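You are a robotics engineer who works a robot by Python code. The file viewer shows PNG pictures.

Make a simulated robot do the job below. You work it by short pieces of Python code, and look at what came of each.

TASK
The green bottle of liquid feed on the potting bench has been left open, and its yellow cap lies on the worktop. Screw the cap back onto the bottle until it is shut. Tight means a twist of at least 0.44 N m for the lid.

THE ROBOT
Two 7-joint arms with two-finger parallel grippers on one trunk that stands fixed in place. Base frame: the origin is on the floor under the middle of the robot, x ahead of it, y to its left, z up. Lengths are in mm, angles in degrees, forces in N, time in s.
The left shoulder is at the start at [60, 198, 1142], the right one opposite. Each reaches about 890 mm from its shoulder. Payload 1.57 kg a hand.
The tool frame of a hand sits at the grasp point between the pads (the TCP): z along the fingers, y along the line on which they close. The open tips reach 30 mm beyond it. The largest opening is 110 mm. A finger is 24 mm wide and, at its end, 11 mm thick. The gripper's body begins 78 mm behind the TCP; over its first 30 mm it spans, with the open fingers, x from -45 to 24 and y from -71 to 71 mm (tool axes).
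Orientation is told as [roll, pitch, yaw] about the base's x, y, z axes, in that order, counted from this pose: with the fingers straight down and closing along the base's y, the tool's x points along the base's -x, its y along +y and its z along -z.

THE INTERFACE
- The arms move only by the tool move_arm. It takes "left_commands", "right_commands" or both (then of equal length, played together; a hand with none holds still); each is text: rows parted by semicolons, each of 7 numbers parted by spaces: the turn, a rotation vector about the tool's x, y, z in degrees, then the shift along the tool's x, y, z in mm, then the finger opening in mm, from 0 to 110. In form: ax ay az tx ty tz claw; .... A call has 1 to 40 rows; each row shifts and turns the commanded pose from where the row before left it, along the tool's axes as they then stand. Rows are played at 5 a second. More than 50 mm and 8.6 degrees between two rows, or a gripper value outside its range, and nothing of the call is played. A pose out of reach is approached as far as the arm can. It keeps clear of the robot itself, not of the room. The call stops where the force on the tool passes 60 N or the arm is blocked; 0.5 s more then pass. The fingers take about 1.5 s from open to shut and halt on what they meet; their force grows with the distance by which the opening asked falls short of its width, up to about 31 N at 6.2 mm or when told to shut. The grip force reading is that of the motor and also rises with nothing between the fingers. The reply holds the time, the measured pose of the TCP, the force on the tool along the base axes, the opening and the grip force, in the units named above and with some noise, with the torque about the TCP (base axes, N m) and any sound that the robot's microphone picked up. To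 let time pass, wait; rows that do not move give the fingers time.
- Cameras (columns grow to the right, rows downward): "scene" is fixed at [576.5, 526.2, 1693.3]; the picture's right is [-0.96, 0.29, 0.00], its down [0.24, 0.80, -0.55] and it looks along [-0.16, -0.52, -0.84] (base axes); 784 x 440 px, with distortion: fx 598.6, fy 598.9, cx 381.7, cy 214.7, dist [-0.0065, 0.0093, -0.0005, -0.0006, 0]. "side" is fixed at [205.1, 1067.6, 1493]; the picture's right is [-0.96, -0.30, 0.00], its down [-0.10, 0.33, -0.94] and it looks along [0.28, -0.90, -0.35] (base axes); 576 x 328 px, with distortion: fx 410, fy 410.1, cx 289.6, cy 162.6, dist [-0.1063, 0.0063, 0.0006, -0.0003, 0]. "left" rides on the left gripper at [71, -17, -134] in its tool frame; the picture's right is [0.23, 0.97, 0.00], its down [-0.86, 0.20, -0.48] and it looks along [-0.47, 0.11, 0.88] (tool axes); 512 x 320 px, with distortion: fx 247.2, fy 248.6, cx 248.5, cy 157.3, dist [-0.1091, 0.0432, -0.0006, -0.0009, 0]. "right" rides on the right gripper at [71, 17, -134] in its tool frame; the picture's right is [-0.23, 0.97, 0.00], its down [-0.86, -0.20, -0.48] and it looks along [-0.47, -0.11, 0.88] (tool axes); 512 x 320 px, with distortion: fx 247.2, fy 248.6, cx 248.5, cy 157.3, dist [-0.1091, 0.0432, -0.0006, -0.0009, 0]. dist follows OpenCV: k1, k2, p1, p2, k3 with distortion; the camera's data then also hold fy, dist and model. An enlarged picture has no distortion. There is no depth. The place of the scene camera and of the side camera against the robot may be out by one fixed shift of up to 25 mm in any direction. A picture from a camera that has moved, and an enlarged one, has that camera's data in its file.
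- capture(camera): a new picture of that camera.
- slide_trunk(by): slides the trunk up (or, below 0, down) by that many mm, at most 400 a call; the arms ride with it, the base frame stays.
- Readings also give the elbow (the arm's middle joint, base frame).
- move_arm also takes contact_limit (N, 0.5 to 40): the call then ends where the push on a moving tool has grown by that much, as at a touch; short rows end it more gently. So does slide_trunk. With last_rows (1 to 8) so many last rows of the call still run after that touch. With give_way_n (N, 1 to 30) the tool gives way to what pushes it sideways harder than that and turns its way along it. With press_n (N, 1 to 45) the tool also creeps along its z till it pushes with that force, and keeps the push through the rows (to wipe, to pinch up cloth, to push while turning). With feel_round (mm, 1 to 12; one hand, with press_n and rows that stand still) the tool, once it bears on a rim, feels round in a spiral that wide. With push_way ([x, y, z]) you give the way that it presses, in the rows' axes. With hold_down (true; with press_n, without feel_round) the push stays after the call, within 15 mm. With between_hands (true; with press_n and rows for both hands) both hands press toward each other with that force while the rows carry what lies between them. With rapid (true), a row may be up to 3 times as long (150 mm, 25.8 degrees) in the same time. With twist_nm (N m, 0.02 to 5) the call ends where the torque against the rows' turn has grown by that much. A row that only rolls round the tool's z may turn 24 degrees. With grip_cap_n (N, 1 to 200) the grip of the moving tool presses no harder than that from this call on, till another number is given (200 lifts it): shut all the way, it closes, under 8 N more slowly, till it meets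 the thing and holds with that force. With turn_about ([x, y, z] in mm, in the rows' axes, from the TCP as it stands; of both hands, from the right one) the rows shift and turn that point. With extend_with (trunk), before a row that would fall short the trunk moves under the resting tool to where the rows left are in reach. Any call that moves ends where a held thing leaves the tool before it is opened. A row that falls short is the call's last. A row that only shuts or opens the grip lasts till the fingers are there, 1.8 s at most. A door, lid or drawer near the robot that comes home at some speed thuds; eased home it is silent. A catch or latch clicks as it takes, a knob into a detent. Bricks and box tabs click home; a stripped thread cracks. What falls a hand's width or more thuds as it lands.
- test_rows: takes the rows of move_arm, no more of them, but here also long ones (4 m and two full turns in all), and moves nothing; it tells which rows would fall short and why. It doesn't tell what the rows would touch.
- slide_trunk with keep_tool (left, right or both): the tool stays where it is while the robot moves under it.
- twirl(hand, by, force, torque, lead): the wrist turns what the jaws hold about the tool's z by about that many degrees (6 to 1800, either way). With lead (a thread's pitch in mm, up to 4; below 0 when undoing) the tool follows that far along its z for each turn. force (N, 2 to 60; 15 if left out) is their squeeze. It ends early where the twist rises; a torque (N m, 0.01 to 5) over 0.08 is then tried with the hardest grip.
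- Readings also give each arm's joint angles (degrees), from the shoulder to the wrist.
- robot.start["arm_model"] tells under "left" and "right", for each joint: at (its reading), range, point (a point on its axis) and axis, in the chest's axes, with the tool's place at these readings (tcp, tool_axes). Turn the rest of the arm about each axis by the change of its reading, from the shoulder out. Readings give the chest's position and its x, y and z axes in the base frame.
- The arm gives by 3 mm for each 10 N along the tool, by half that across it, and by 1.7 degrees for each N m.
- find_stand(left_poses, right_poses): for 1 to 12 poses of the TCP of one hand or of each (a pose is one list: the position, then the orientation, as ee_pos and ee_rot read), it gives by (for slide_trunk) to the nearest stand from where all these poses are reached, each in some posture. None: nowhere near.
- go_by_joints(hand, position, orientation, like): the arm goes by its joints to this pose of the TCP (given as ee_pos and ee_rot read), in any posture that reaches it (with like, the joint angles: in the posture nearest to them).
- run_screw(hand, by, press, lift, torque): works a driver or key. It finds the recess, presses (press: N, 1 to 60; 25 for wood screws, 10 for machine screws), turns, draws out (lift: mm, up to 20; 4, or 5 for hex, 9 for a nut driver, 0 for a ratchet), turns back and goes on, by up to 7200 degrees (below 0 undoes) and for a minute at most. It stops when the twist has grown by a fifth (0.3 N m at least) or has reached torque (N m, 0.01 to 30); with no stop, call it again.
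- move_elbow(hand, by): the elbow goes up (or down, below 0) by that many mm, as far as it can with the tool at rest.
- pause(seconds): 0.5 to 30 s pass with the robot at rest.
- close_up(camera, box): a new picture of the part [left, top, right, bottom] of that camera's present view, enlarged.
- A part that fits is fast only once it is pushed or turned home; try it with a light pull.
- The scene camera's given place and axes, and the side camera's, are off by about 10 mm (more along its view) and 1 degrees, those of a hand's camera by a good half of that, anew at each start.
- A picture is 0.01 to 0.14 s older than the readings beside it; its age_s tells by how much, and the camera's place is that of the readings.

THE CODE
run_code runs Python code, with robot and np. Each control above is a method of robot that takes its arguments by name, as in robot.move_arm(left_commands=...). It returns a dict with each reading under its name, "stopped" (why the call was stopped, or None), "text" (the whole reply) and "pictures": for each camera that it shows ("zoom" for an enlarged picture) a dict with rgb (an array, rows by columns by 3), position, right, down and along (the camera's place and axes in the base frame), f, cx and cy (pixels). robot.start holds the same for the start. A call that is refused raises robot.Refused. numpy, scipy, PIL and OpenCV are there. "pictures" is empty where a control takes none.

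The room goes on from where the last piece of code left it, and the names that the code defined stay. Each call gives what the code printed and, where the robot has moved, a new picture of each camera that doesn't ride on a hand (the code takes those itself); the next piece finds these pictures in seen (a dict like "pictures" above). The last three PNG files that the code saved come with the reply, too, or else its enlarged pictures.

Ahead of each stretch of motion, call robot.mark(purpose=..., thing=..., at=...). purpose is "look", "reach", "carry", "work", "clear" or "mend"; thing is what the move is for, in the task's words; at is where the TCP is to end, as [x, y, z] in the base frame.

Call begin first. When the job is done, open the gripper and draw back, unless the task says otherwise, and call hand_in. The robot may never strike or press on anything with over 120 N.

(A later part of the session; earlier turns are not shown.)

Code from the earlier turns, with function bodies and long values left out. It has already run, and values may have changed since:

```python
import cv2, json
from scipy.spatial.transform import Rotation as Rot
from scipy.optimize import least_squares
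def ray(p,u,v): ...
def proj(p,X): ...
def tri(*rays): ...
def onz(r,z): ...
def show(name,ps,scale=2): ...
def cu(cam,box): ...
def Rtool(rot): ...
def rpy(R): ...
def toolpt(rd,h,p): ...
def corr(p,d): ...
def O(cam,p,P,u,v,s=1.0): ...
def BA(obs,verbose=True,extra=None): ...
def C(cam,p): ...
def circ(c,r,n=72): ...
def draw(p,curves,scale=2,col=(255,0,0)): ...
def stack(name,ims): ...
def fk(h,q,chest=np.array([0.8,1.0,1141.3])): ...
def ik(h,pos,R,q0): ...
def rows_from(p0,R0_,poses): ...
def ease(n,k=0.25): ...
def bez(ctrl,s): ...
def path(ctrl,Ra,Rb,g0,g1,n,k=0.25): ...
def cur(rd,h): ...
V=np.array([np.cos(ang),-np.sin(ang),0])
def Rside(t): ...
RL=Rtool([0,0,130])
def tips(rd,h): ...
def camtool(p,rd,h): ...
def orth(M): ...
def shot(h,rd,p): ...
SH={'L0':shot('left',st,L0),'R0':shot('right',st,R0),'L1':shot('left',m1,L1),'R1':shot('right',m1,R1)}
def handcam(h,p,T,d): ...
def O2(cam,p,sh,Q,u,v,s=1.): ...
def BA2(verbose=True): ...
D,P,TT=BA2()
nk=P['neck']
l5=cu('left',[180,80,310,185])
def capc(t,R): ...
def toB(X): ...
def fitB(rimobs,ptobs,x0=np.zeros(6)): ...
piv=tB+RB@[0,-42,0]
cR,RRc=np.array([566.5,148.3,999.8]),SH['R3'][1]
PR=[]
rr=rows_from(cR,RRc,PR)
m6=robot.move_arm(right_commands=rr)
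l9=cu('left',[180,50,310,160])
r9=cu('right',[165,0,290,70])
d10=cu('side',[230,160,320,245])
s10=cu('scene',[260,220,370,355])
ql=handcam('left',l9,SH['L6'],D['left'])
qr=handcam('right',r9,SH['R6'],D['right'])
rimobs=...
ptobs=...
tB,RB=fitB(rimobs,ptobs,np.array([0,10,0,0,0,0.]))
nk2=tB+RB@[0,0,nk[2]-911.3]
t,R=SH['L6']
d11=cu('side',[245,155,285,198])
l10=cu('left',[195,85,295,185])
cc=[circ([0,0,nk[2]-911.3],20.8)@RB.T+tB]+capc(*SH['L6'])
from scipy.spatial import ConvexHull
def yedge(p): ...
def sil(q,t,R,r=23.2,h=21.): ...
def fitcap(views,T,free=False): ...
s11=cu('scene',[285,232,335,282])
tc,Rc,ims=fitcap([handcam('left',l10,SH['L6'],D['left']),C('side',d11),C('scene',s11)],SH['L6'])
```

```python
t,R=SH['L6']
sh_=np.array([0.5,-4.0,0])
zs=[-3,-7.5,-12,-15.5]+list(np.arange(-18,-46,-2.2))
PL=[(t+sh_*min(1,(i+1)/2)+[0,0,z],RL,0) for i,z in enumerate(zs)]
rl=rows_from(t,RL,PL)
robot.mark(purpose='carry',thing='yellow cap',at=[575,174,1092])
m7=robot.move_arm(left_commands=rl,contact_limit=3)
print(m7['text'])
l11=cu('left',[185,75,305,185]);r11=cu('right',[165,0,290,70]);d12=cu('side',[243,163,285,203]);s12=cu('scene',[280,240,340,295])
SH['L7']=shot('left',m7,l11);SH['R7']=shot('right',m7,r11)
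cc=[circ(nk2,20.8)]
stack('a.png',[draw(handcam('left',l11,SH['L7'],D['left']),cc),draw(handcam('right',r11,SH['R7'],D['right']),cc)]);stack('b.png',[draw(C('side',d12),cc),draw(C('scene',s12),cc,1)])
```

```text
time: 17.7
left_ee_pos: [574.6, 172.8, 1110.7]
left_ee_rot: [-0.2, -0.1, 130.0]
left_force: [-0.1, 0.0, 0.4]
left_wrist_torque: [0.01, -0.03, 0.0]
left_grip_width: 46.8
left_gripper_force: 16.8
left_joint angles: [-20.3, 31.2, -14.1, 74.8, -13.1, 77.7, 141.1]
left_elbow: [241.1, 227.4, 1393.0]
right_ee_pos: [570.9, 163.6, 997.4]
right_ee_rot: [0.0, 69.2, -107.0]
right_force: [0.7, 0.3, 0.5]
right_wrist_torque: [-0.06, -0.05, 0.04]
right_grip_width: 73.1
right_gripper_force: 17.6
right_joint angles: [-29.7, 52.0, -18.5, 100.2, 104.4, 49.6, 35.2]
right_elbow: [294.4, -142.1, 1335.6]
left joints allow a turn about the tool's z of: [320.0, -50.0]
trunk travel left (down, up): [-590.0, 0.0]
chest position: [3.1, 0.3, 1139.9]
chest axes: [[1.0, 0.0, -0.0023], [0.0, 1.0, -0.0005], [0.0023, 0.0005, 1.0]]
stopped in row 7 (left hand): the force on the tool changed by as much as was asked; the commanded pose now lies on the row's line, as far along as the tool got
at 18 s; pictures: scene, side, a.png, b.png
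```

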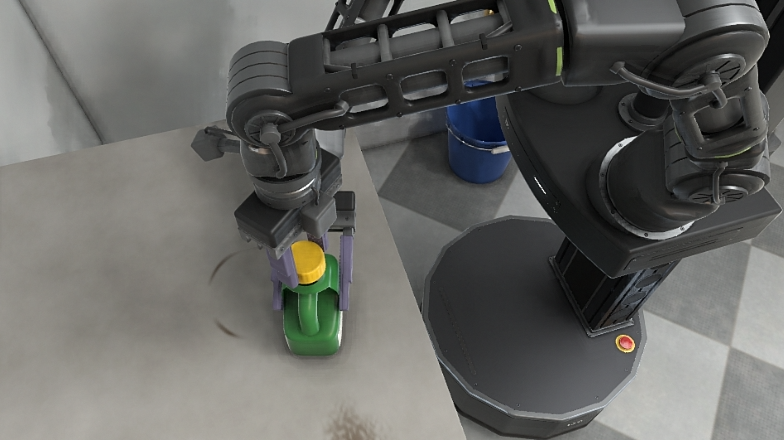

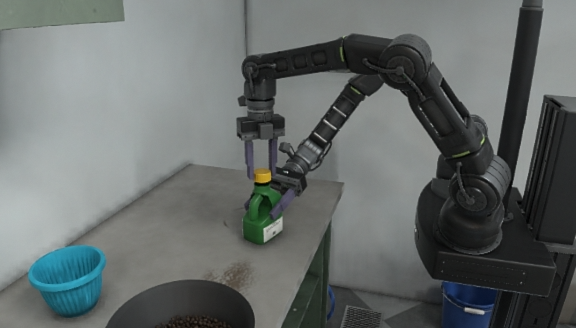

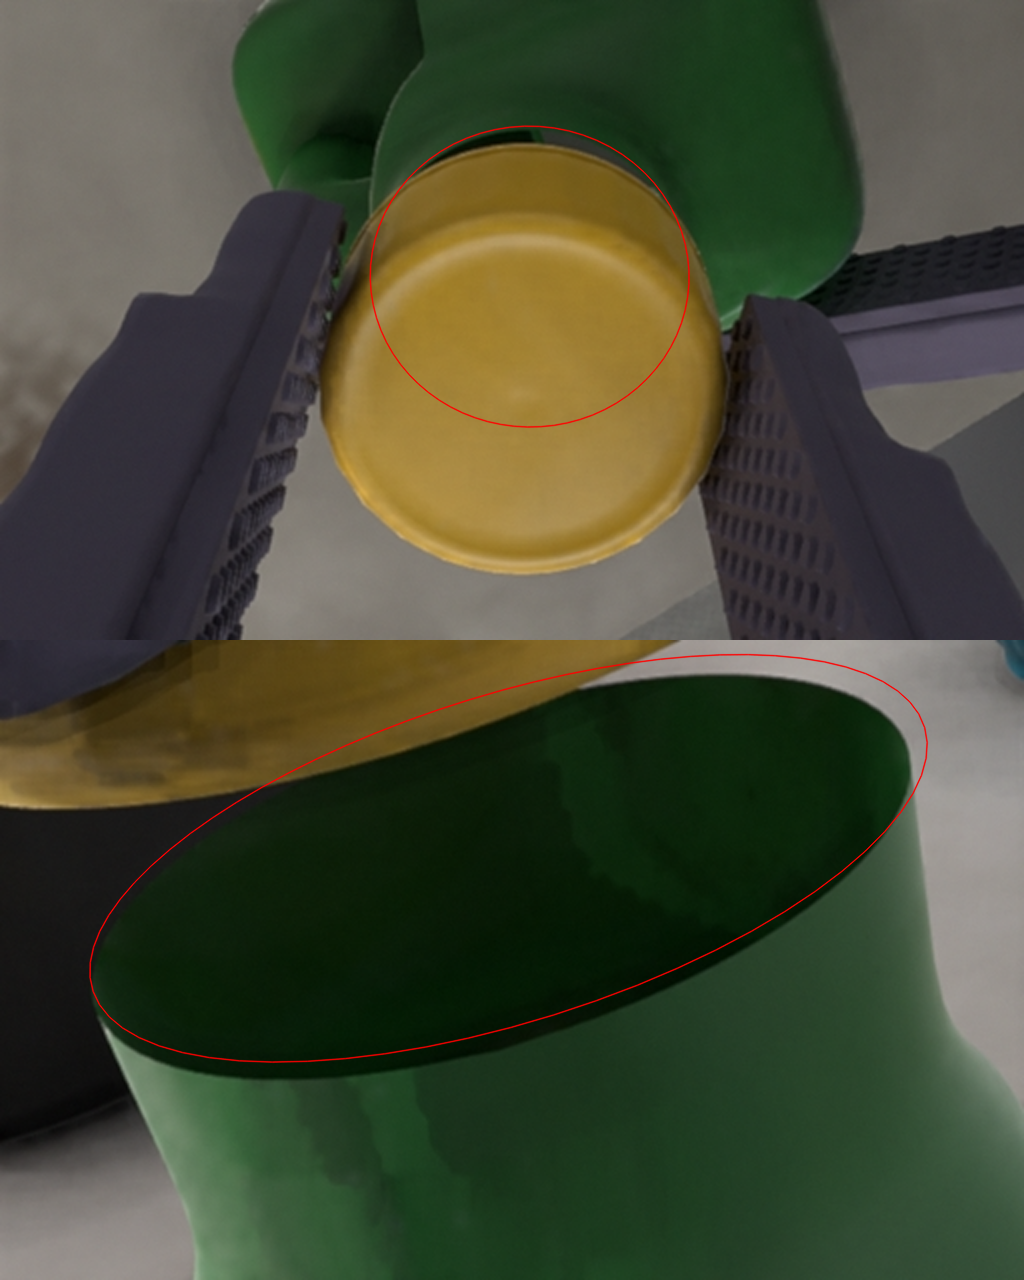

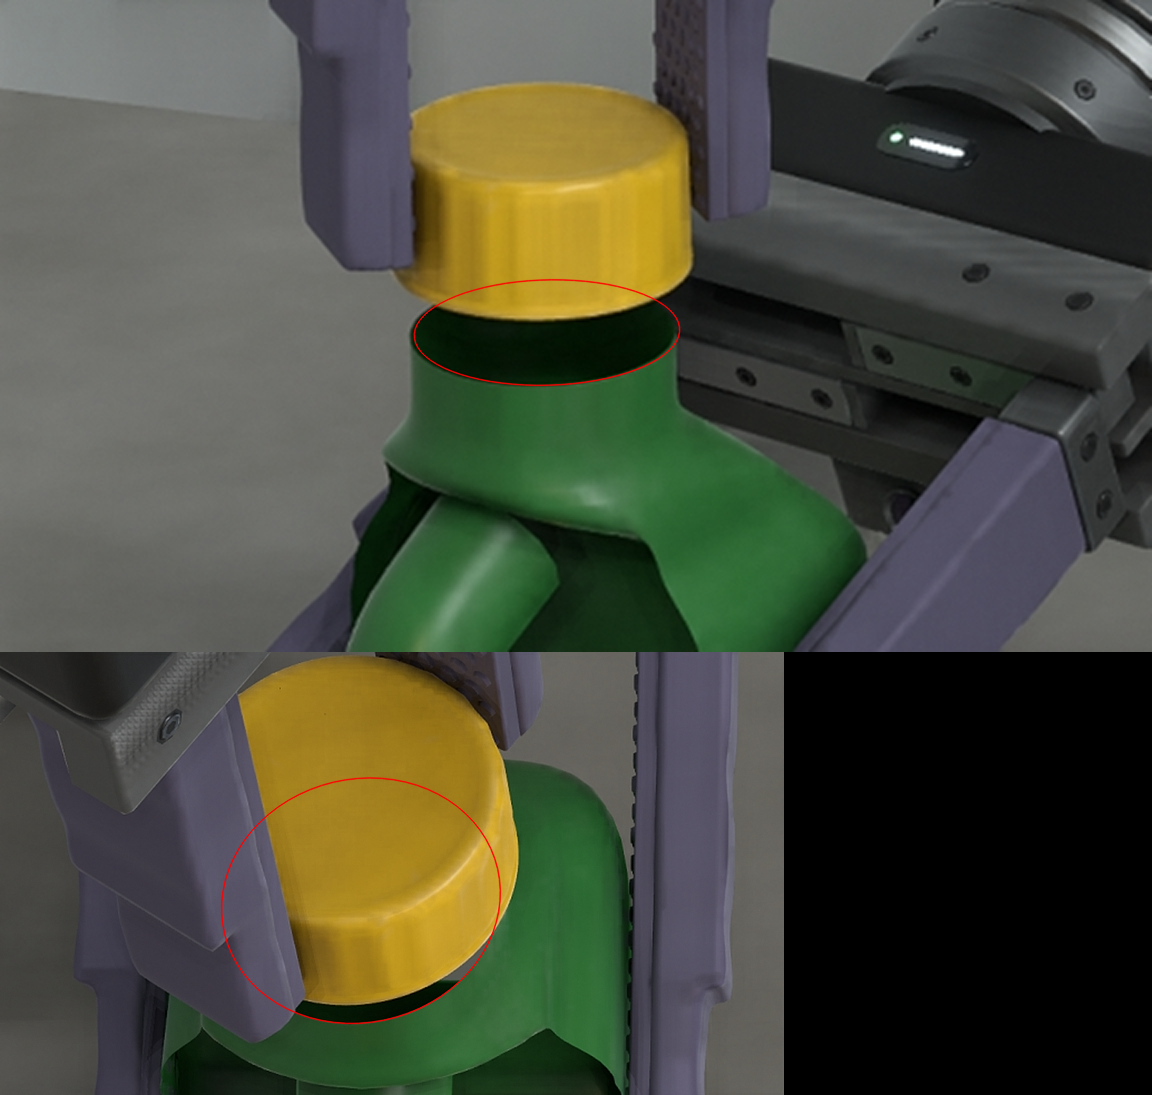

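```python
def fitcirc(views,x0,r,free_r=False):
    def res(x):
        rim=circ(x[:3],x[3] if free_r else r,720);out=[]
        for q,pts in views:
            uv=proj(q,rim);k=((x[:3]-q['position'])@q['along'])/q['f']
            for p_ in pts:
                i=np.argmin(np.linalg.norm(uv[:-1]-p_,axis=1));d=uv[i+1]-uv[i];d/=np.linalg.norm(d);e=p_-uv[i];out.append((d[0]*e[1]-d[1]*e[0])*k)
        return np.array(out)
    s=least_squares(res,np.r_[x0,r] if free_r else x0);return s.x.round(2),np.abs(s.fun).max().round(2)
qs=C('scene',s12);qd=C('side',d12);ql=handcam('left',l11,SH['L7'],D['left']);qr=handcam('right',r11,SH['R7'],D['right'])
h=lambda L,o=0,k=2:(np.array(L,float)-[0,o]-(.5 if k==2 else 0))/k
nS=(qs,h([(353,1023),(300,1013),(400,1016),(450,991),(480,958)],652,1));nD=(qd,h([(411,335),(540,386),(460,375),(630,370),(678,329),(425,311)]))
nL=(ql,h([(527,128),(470,138),(430,160),(590,141),(640,174)]));nR=(qr,h([(92,985),(280,1079),(710,674),(911,762),(600,1012),(780,919),(850,696)],640))
cS=(qs,h([(347,1005),(305,1000),(400,997),(460,968),(500,922),(519,855)],652,1));cD=(qd,h([(394,270),(540,321),(450,307),(640,303),(693,262)]))
cL=(ql,h([(527,143),(460,155),(400,192),(600,158),(660,198),(700,255)]));cR_=(qr,h([(50,809),(200,797),(400,752),(580,688),(670,645)],640))
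for name,a_,b_ in (('scene+side',[nS,nD],[cS,cD]),('+left',[nS,nD,nL],[cS,cD,cL]),('all',[nS,nD,nL,nR],[cS,cD,cL,cR_]),('left+right',[nL,nR],[cL,cR_]),('scene+left',[nS,nL],[cS,cL])):
    n_=fitcirc(a_,nk2,20.8);c_=fitcirc(b_,nk2+[0,0,11],23.3);print(name,n_,c_,'cap-neck',(c_[0]-n_[0]).round(2))
```

```text
scene+side (array([ 574.47,  173.57, 1063.37]), np.float64(0.33)) (array([ 573.73,  174.89, 1076.1 ]), np.float64(0.34)) cap-neck [-0.74  1.32 12.73]
+left (array([ 574.34,  173.74, 1063.53]), np.float64(0.32)) (array([ 573.66,  174.63, 1075.91]), np.float64(0.55)) cap-neck [-0.68  0.89 12.38]
all (array([ 574.12,  173.47, 1062.93]), np.float64(0.83)) (array([ 573.5 ,  174.25, 1074.92]), np.float64(1.09)) cap-neck [-0.62  0.78 11.99]
left+right (array([ 573.99,  174.02, 1062.39]), np.float64(0.33)) (array([ 573.15,  174.59, 1074.55]), np.float64(0.26)) cap-neck [-0.84  0.57 12.16]
scene+left (array([ 574.24,  173.67, 1063.69]), np.float64(0.15)) (array([ 573.39,  174.47, 1075.51]), np.float64(0.33)) cap-neck [-0.85  0.8  11.82]
at 18 s; pictures: none, as the robot has not moved
```

```python
t,R=SH['L7']
sh_=np.array([0.78,-0.85,0])
PL=[(t+sh_,RL,0)]+[(t+sh_+[0,0,-z],RL,0) for z in np.arange(1.5,23,1.8)]
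robot.mark(purpose='carry',thing='yellow cap',at=[575,172,1098])
m8=robot.move_arm(left_commands=rows_from(t,RL,PL),contact_limit=6)
print(m8['text'])
def look(rd,tag):
    l=cu('left',[185,75,305,185]);r=cu('right',[150,0,300,80]);d=cu('side',[243,163,285,203]);s=cu('scene',[280,240,340,295])
    SH['L'+tag]=shot('left',rd,l);SH['R'+tag]=shot('right',rd,r)
    cc=[circ(nk2,20.8)]
    stack('a.png',[draw(l,[]),draw(r,[])]);stack('b.png',[draw(C('side',d),cc),draw(C('scene',s),cc,1)])
    return l,r,d,s
v8=look(m8,'8')
```

```text
time: 20.8
left_ee_pos: [575.4, 172.2, 1096.4]
left_ee_rot: [-0.1, 0.2, 130.0]
left_force: [0.0, 0.0, 0.7]
left_wrist_torque: [-0.11, 0.04, 0.0]
left_grip_width: 46.8
left_gripper_force: 17.1
left_joint angles: [-19.9, 31.8, -14.2, 76.4, -12.9, 75.5, 141.2]
left_elbow: [244.3, 227.7, 1390.5]
right_ee_pos: [571.1, 163.5, 997.4]
right_ee_rot: [0.3, 69.1, -106.9]
right_force: [0.0, 0.2, -1.0]
right_wrist_torque: [0.01, -0.04, 0.02]
right_grip_width: 73.1
right_gripper_force: 17.9
right_joint angles: [-29.6, 52.0, -18.5, 100.2, 104.6, 49.6, 35.0]
right_elbow: [294.4, -142.1, 1335.6]
left joints allow a turn about the tool's z of: [320.0, -60.0]
trunk travel left (down, up): [-590.0, 0.0]
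chest position: [3.1, 0.3, 1139.9]
chest axes: [[1.0, 0.0, -0.0023], [0.0, 1.0, -0.0005], [0.0023, 0.0005, 1.0]]
stopped in row 13 (left hand): the force on the tool changed by as much as was asked; the commanded pose now lies on the row's line, as far along as the tool got
at 21 s; pictures: scene, side, a.png, b.png
```

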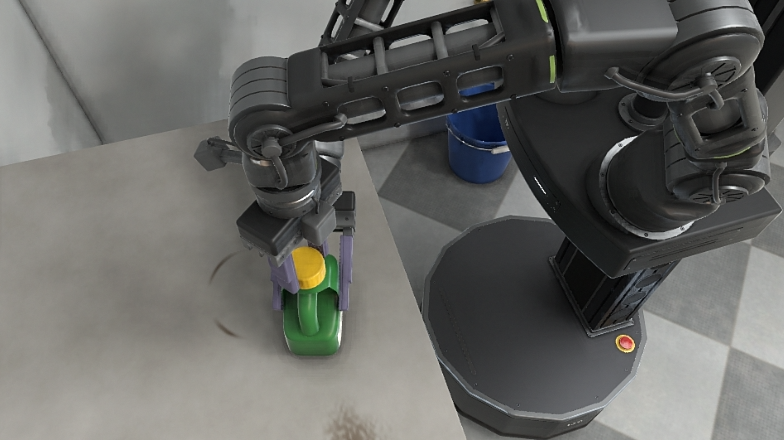

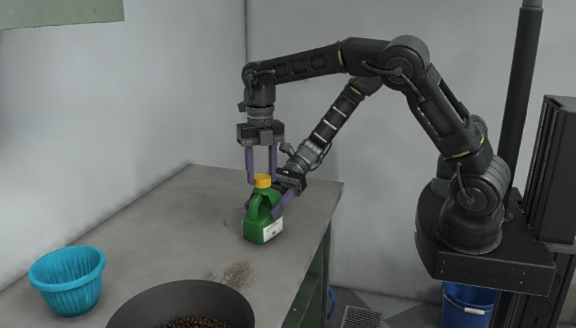

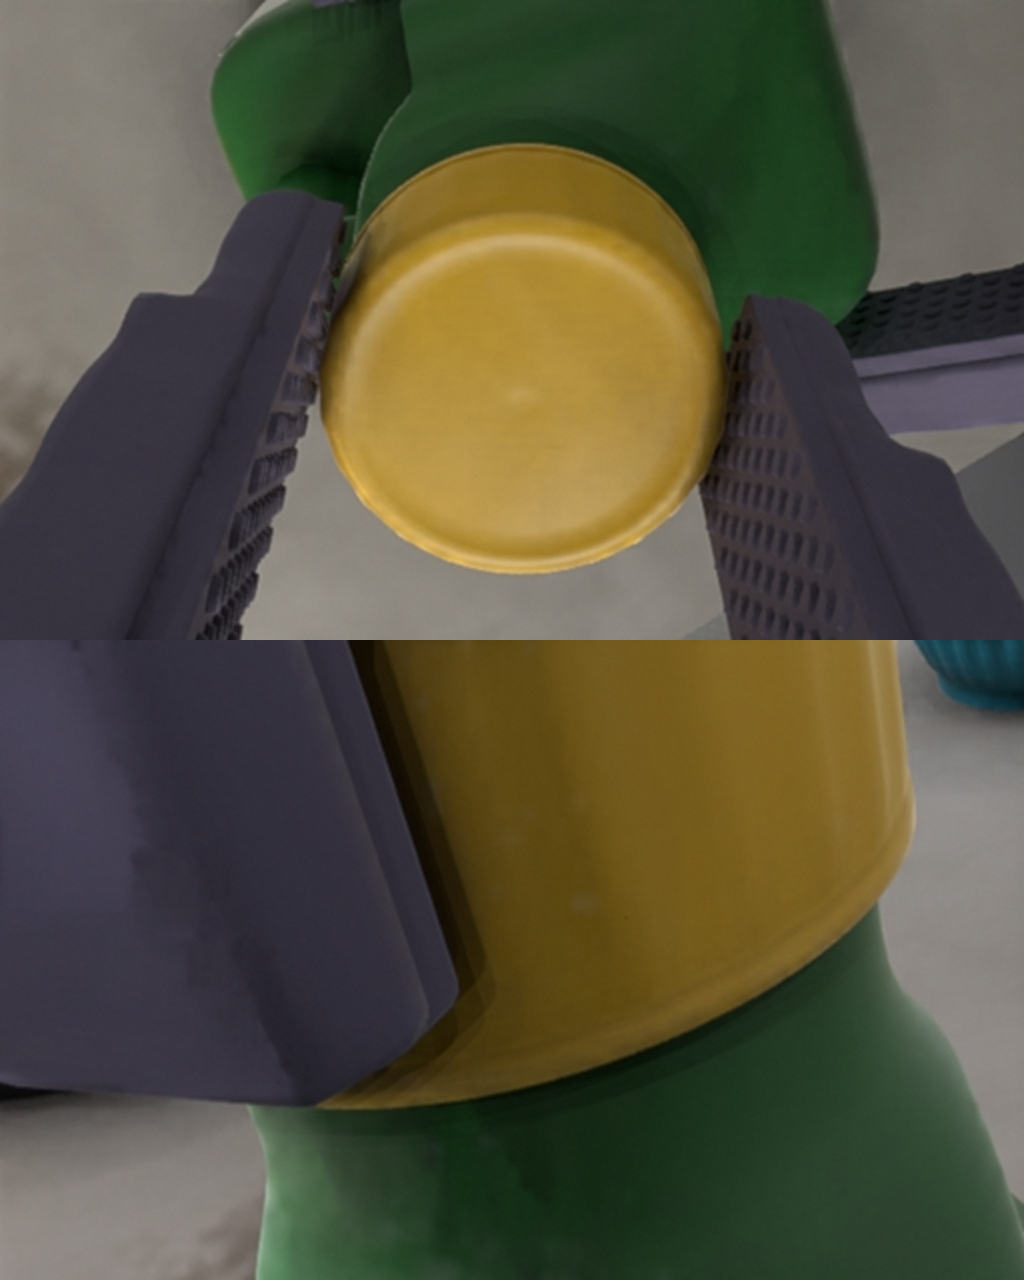

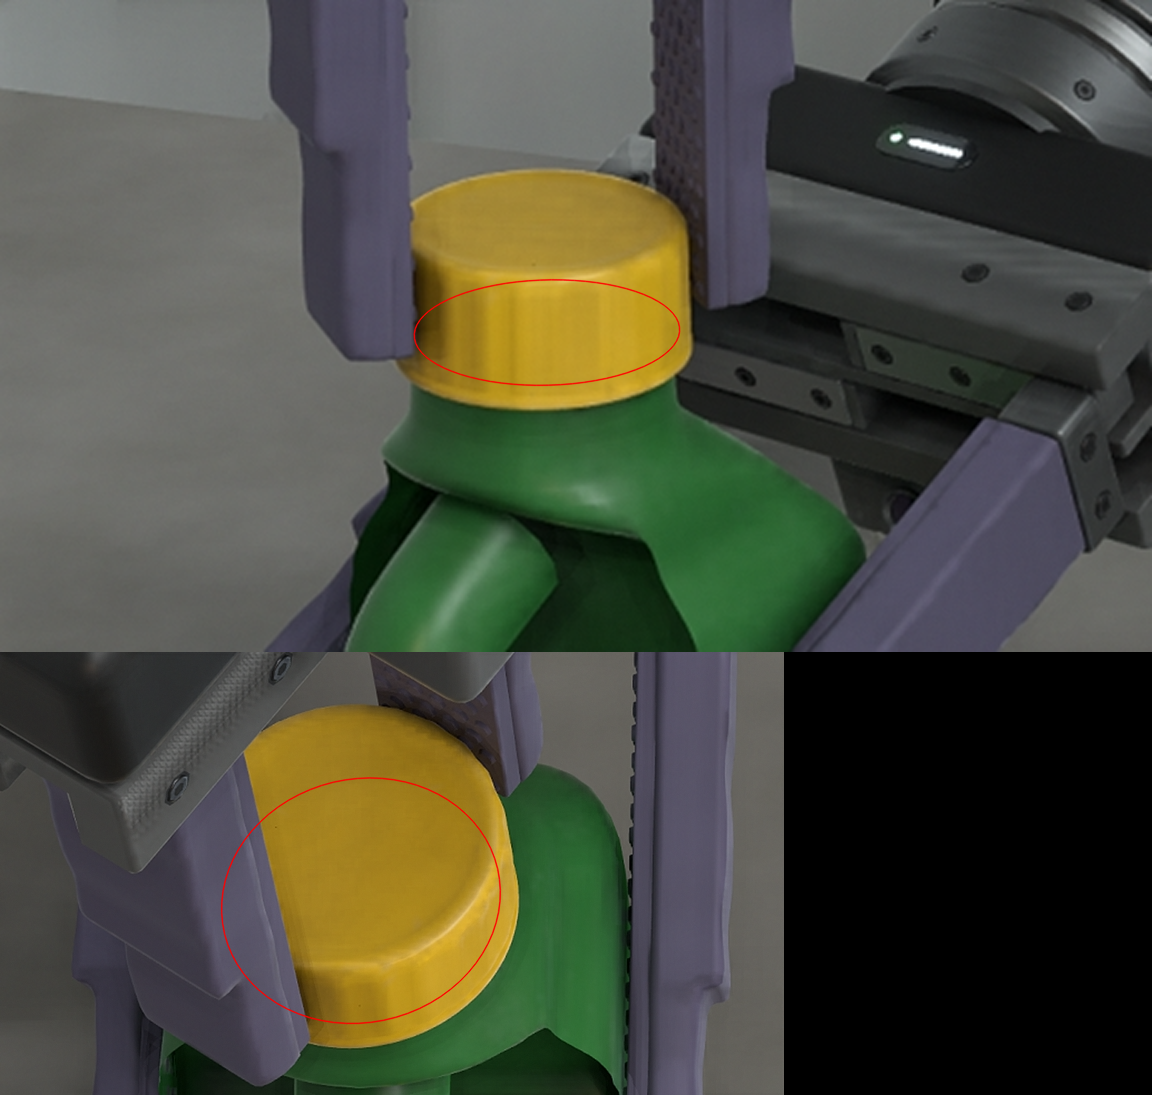

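```python
steps=[6,10]+[14]*19+[12,8,5]
rl='; '.join(f'0 0 {a_} 0 0 0 0' for a_ in steps);print(sum(steps))
tr=robot.test_rows(left_commands=rl)['text'];print(tr)
if 'every row' in tr:
    robot.mark(purpose='work',thing='yellow cap',at=[575,172,1093])
    m9=robot.move_arm(left_commands=rl,press_n=5,twist_nm=0.35)
    print(m9['text'])
    v9=look(m9,'9')
```

```text
307
every row is in reach
time: 25.4
left_ee_pos: [575.8, 175.3, 1092.7]
left_ee_rot: [0.0, 0.3, -128.2]
left_force: [-0.8, 1.9, 0.9]
left_wrist_torque: [0.06, 0.0, -0.41]
left_grip_width: 46.7
left_gripper_force: 15.9
left_joint angles: [7.5, 33.5, 26.4, 76.6, -34.4, 80.5, -104.3]
left_elbow: [255.7, 289.1, 1361.1]
right_ee_pos: [570.9, 162.8, 997.5]
right_ee_rot: [-0.3, 69.2, -107.3]
right_force: [-1.1, -1.7, -0.7]
right_wrist_torque: [0.04, 0.09, 0.42]
right_grip_width: 73.2
right_gripper_force: 18.0
right_joint angles: [-29.5, 51.9, -18.5, 100.2, 104.4, 49.7, 35.2]
right_elbow: [293.9, -139.8, 1334.3]
left joints allow a turn about the tool's z of: [70.0, -310.0]
trunk travel left (down, up): [-590.0, 0.0]
chest position: [2.9, 0.4, 1139.9]
chest axes: [[1.0, 0.0, -0.0021], [0.0, 1.0, -0.0006], [0.0021, 0.0006, 1.0]]
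stopped in row 21 (left hand): the torque grew by the amount asked; the commanded pose is now the measured one
at 25 s; pictures: scene, side, a.png, b.png
```

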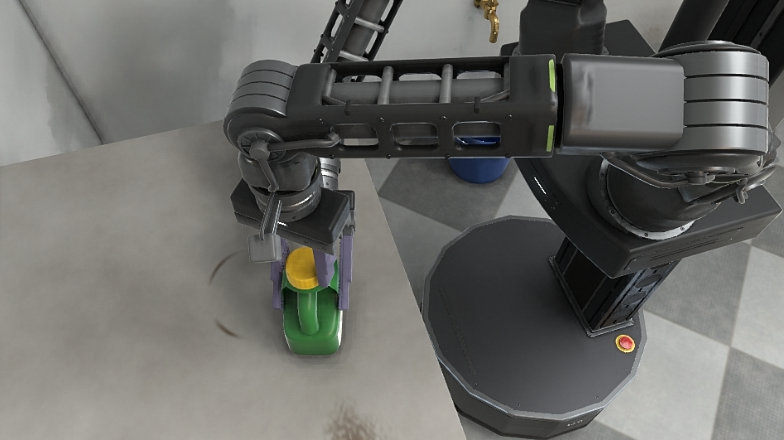

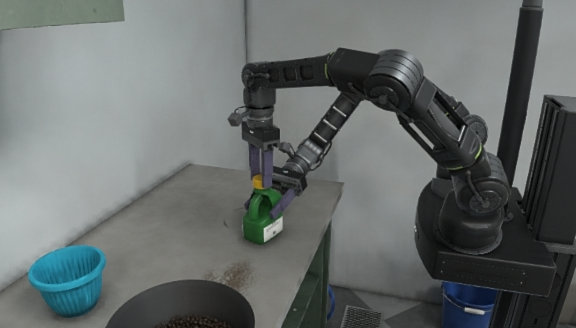

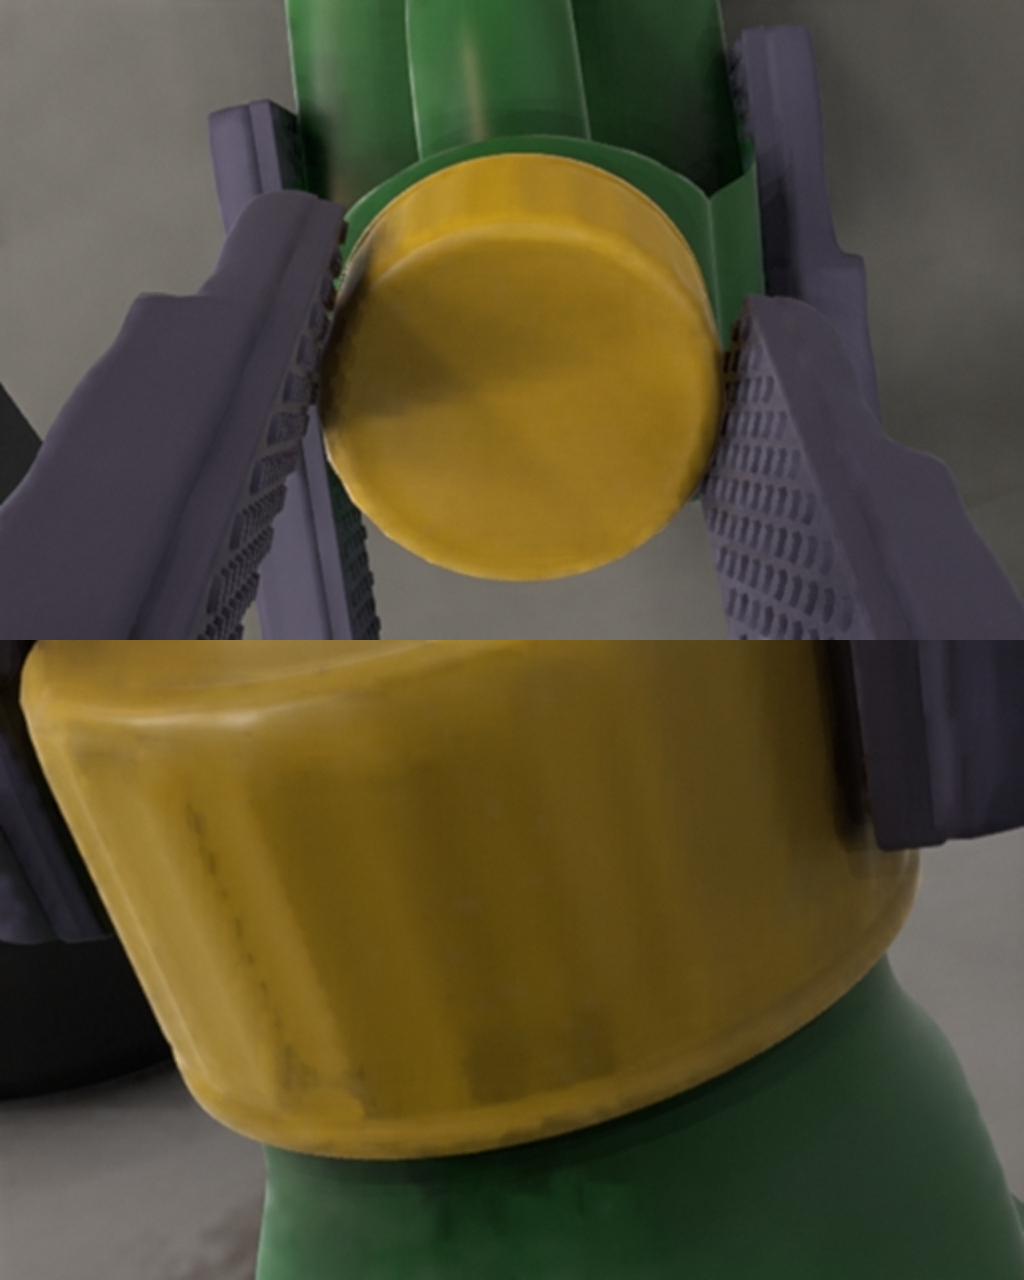

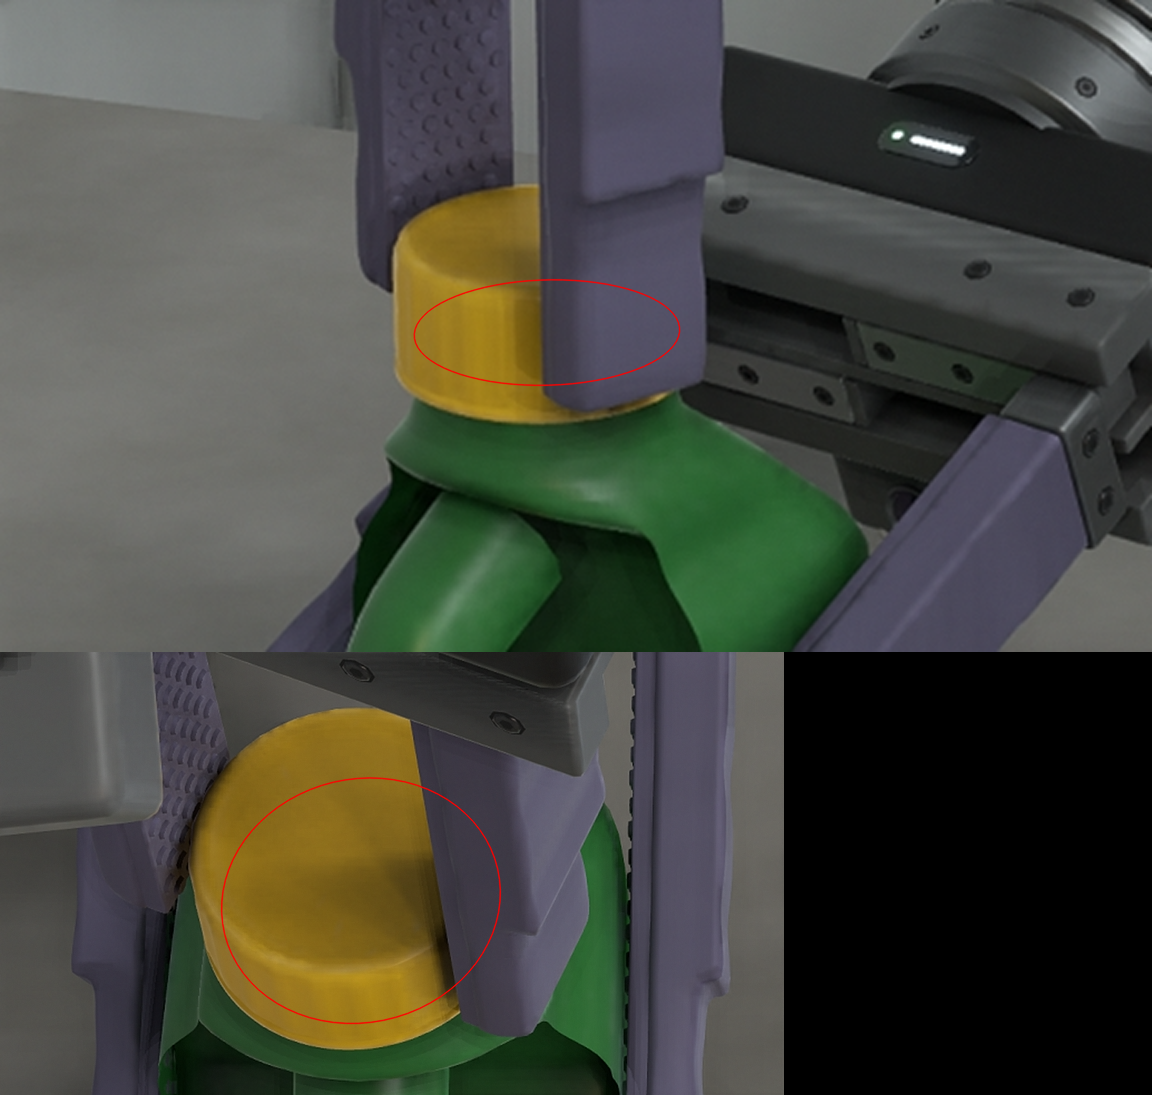

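```python
rl='; '.join(['0 0 1 0 0 0 0']+['0 0 2 0 0 0 0']*22)
robot.mark(purpose='work',thing='yellow cap',at=[575,175,1092])
m10=robot.move_arm(left_commands=rl,press_n=4,twist_nm=0.2,grip_cap_n=30)
print(m10['text'])
v10=look(m10,'10')
```

```text
time: 26.6
left_ee_pos: [577.6, 173.6, 1093.7]
left_ee_rot: [0.3, 0.3, -129.7]
left_force: [1.1, 0.2, -0.5]
left_wrist_torque: [-0.02, -0.02, 0.05]
left_grip_width: 46.6
left_gripper_force: 30.1
left_joint angles: [7.7, 33.4, 26.7, 76.8, -34.4, 80.2, -105.8]
left_elbow: [256.8, 287.3, 1365.5]
right_ee_pos: [572.2, 162.4, 996.9]
right_ee_rot: [0.2, 69.0, -108.2]
right_force: [-0.3, -0.1, -1.3]
right_wrist_torque: [-0.05, 0.02, -0.05]
right_grip_width: 73.1
right_gripper_force: 17.5
right_joint angles: [-29.8, 51.4, -18.3, 101.3, 106.3, 48.7, 33.9]
right_elbow: [290.5, -142.1, 1334.6]
left joints allow a turn about the tool's z of: [60.0, -320.0]
trunk travel left (down, up): [-590.0, 0.0]
chest position: [3.2, 0.4, 1139.9]
chest axes: [[1.0, 0.0, -0.0023], [0.0, 1.0, -0.0006], [0.0023, 0.0006, 1.0]]
stopped in row 4 (left hand): the torque grew by the amount asked; the commanded pose is now the measured one
at 27 s; pictures: scene, side, a.png, b.png
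```

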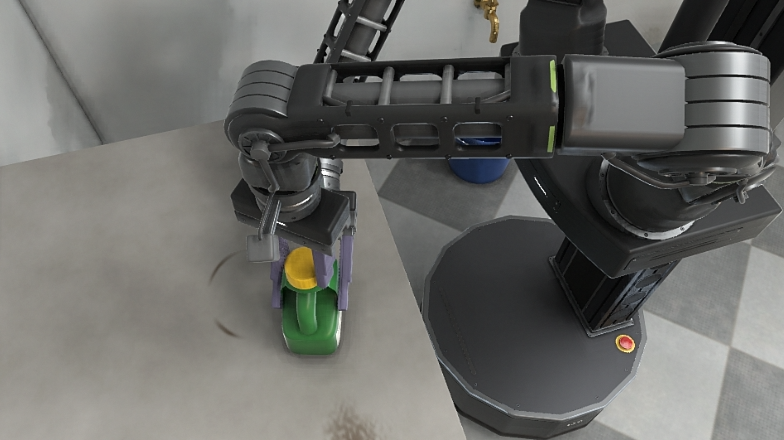

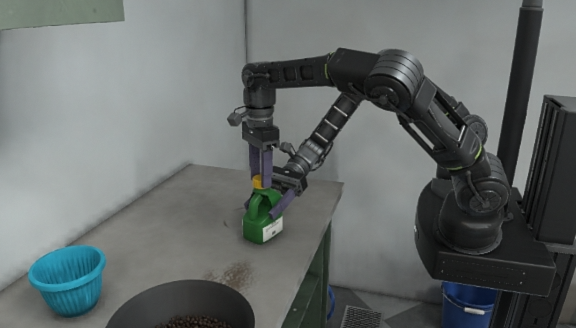

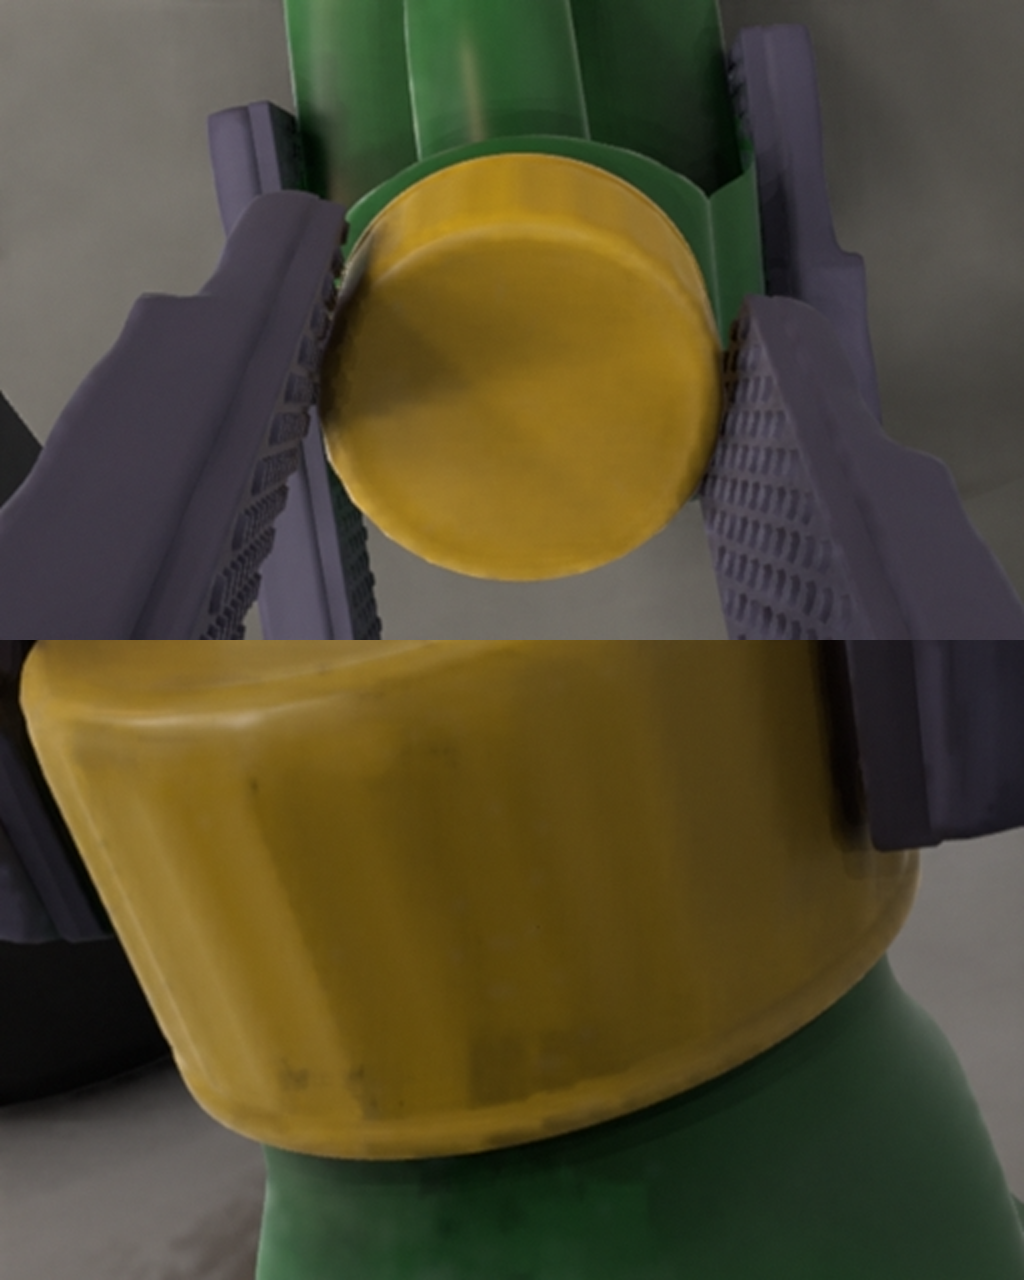

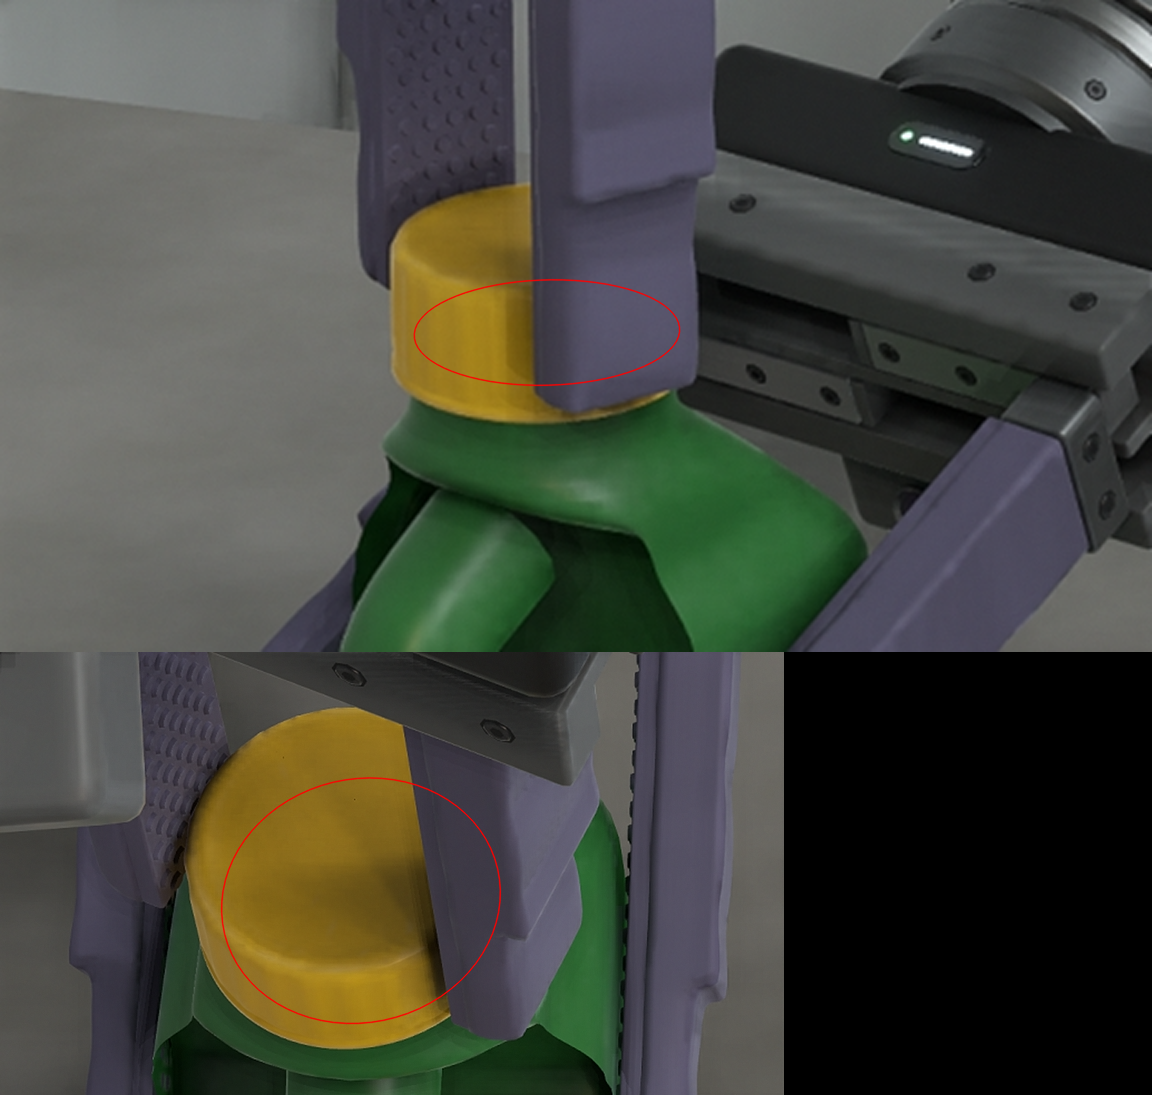

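```python
robot.mark(purpose='work',thing='yellow cap',at=[577,174,1093])
step=2.6;tot=0
for i in range(5):
    k=max(2,int(np.ceil(step/1.3)))
    m11=robot.move_arm(left_commands='; '.join([f'0 0 {step/k:.2f} 0 0 0 0']*k),twist_nm=0.85)
    tot+=step;tl=m11['left_wrist_torque'][2];tr_=m11['right_wrist_torque'][2]
    print(tot,m11['left_ee_rot'],m11['right_ee_rot'],tl,tr_,m11['left_force'],m11['stopped'],[l for l in m11['text'].split('\n') if 'sound' in l or 'heard' in l])
    T_=(tl-tr_)/2
    if T_>0.55 or m11['stopped']: break
    step=float(np.clip((0.66-T_)*5,1,3))
print(m11['text'])
v11=look(m11,'11')
```

```text
2.6 [0.2, 0.6, -130.9] [0.2, 69.2, -109.4] 0.67 -0.64 [1.7, -0.2, 0.1] None []
time: 27.2
left_ee_pos: [576.7, 173.7, 1093.9]
left_ee_rot: [0.2, 0.6, -130.9]
left_force: [1.7, -0.2, 0.1]
left_wrist_torque: [-0.15, 0.05, 0.67]
left_grip_width: 46.6
left_gripper_force: 30.1
left_joint angles: [5.7, 33.0, 23.8, 76.8, -33.1, 79.6, -107.8]
left_elbow: [254.3, 285.6, 1365.2]
right_ee_pos: [572.3, 162.1, 997.0]
right_ee_rot: [0.2, 69.2, -109.4]
right_force: [-2.0, -0.7, 0.2]
right_wrist_torque: [0.0, -0.06, -0.64]
right_grip_width: 73.1
right_gripper_force: 17.4
right_joint angles: [-30.0, 51.2, -18.1, 102.1, 108.3, 48.2, 32.5]
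right_elbow: [293.3, -138.3, 1339.2]
left joints allow a turn about the tool's z of: [60.0, -300.0]
trunk travel left (down, up): [-590.0, 0.0]
chest position: [3.1, 0.2, 1140.4]
chest axes: [[1.0, 0.0, -0.0022], [0.0, 1.0, -0.0005], [0.0022, 0.0005, 1.0]]
at 27 s; pictures: scene, side, a.png, b.png
```

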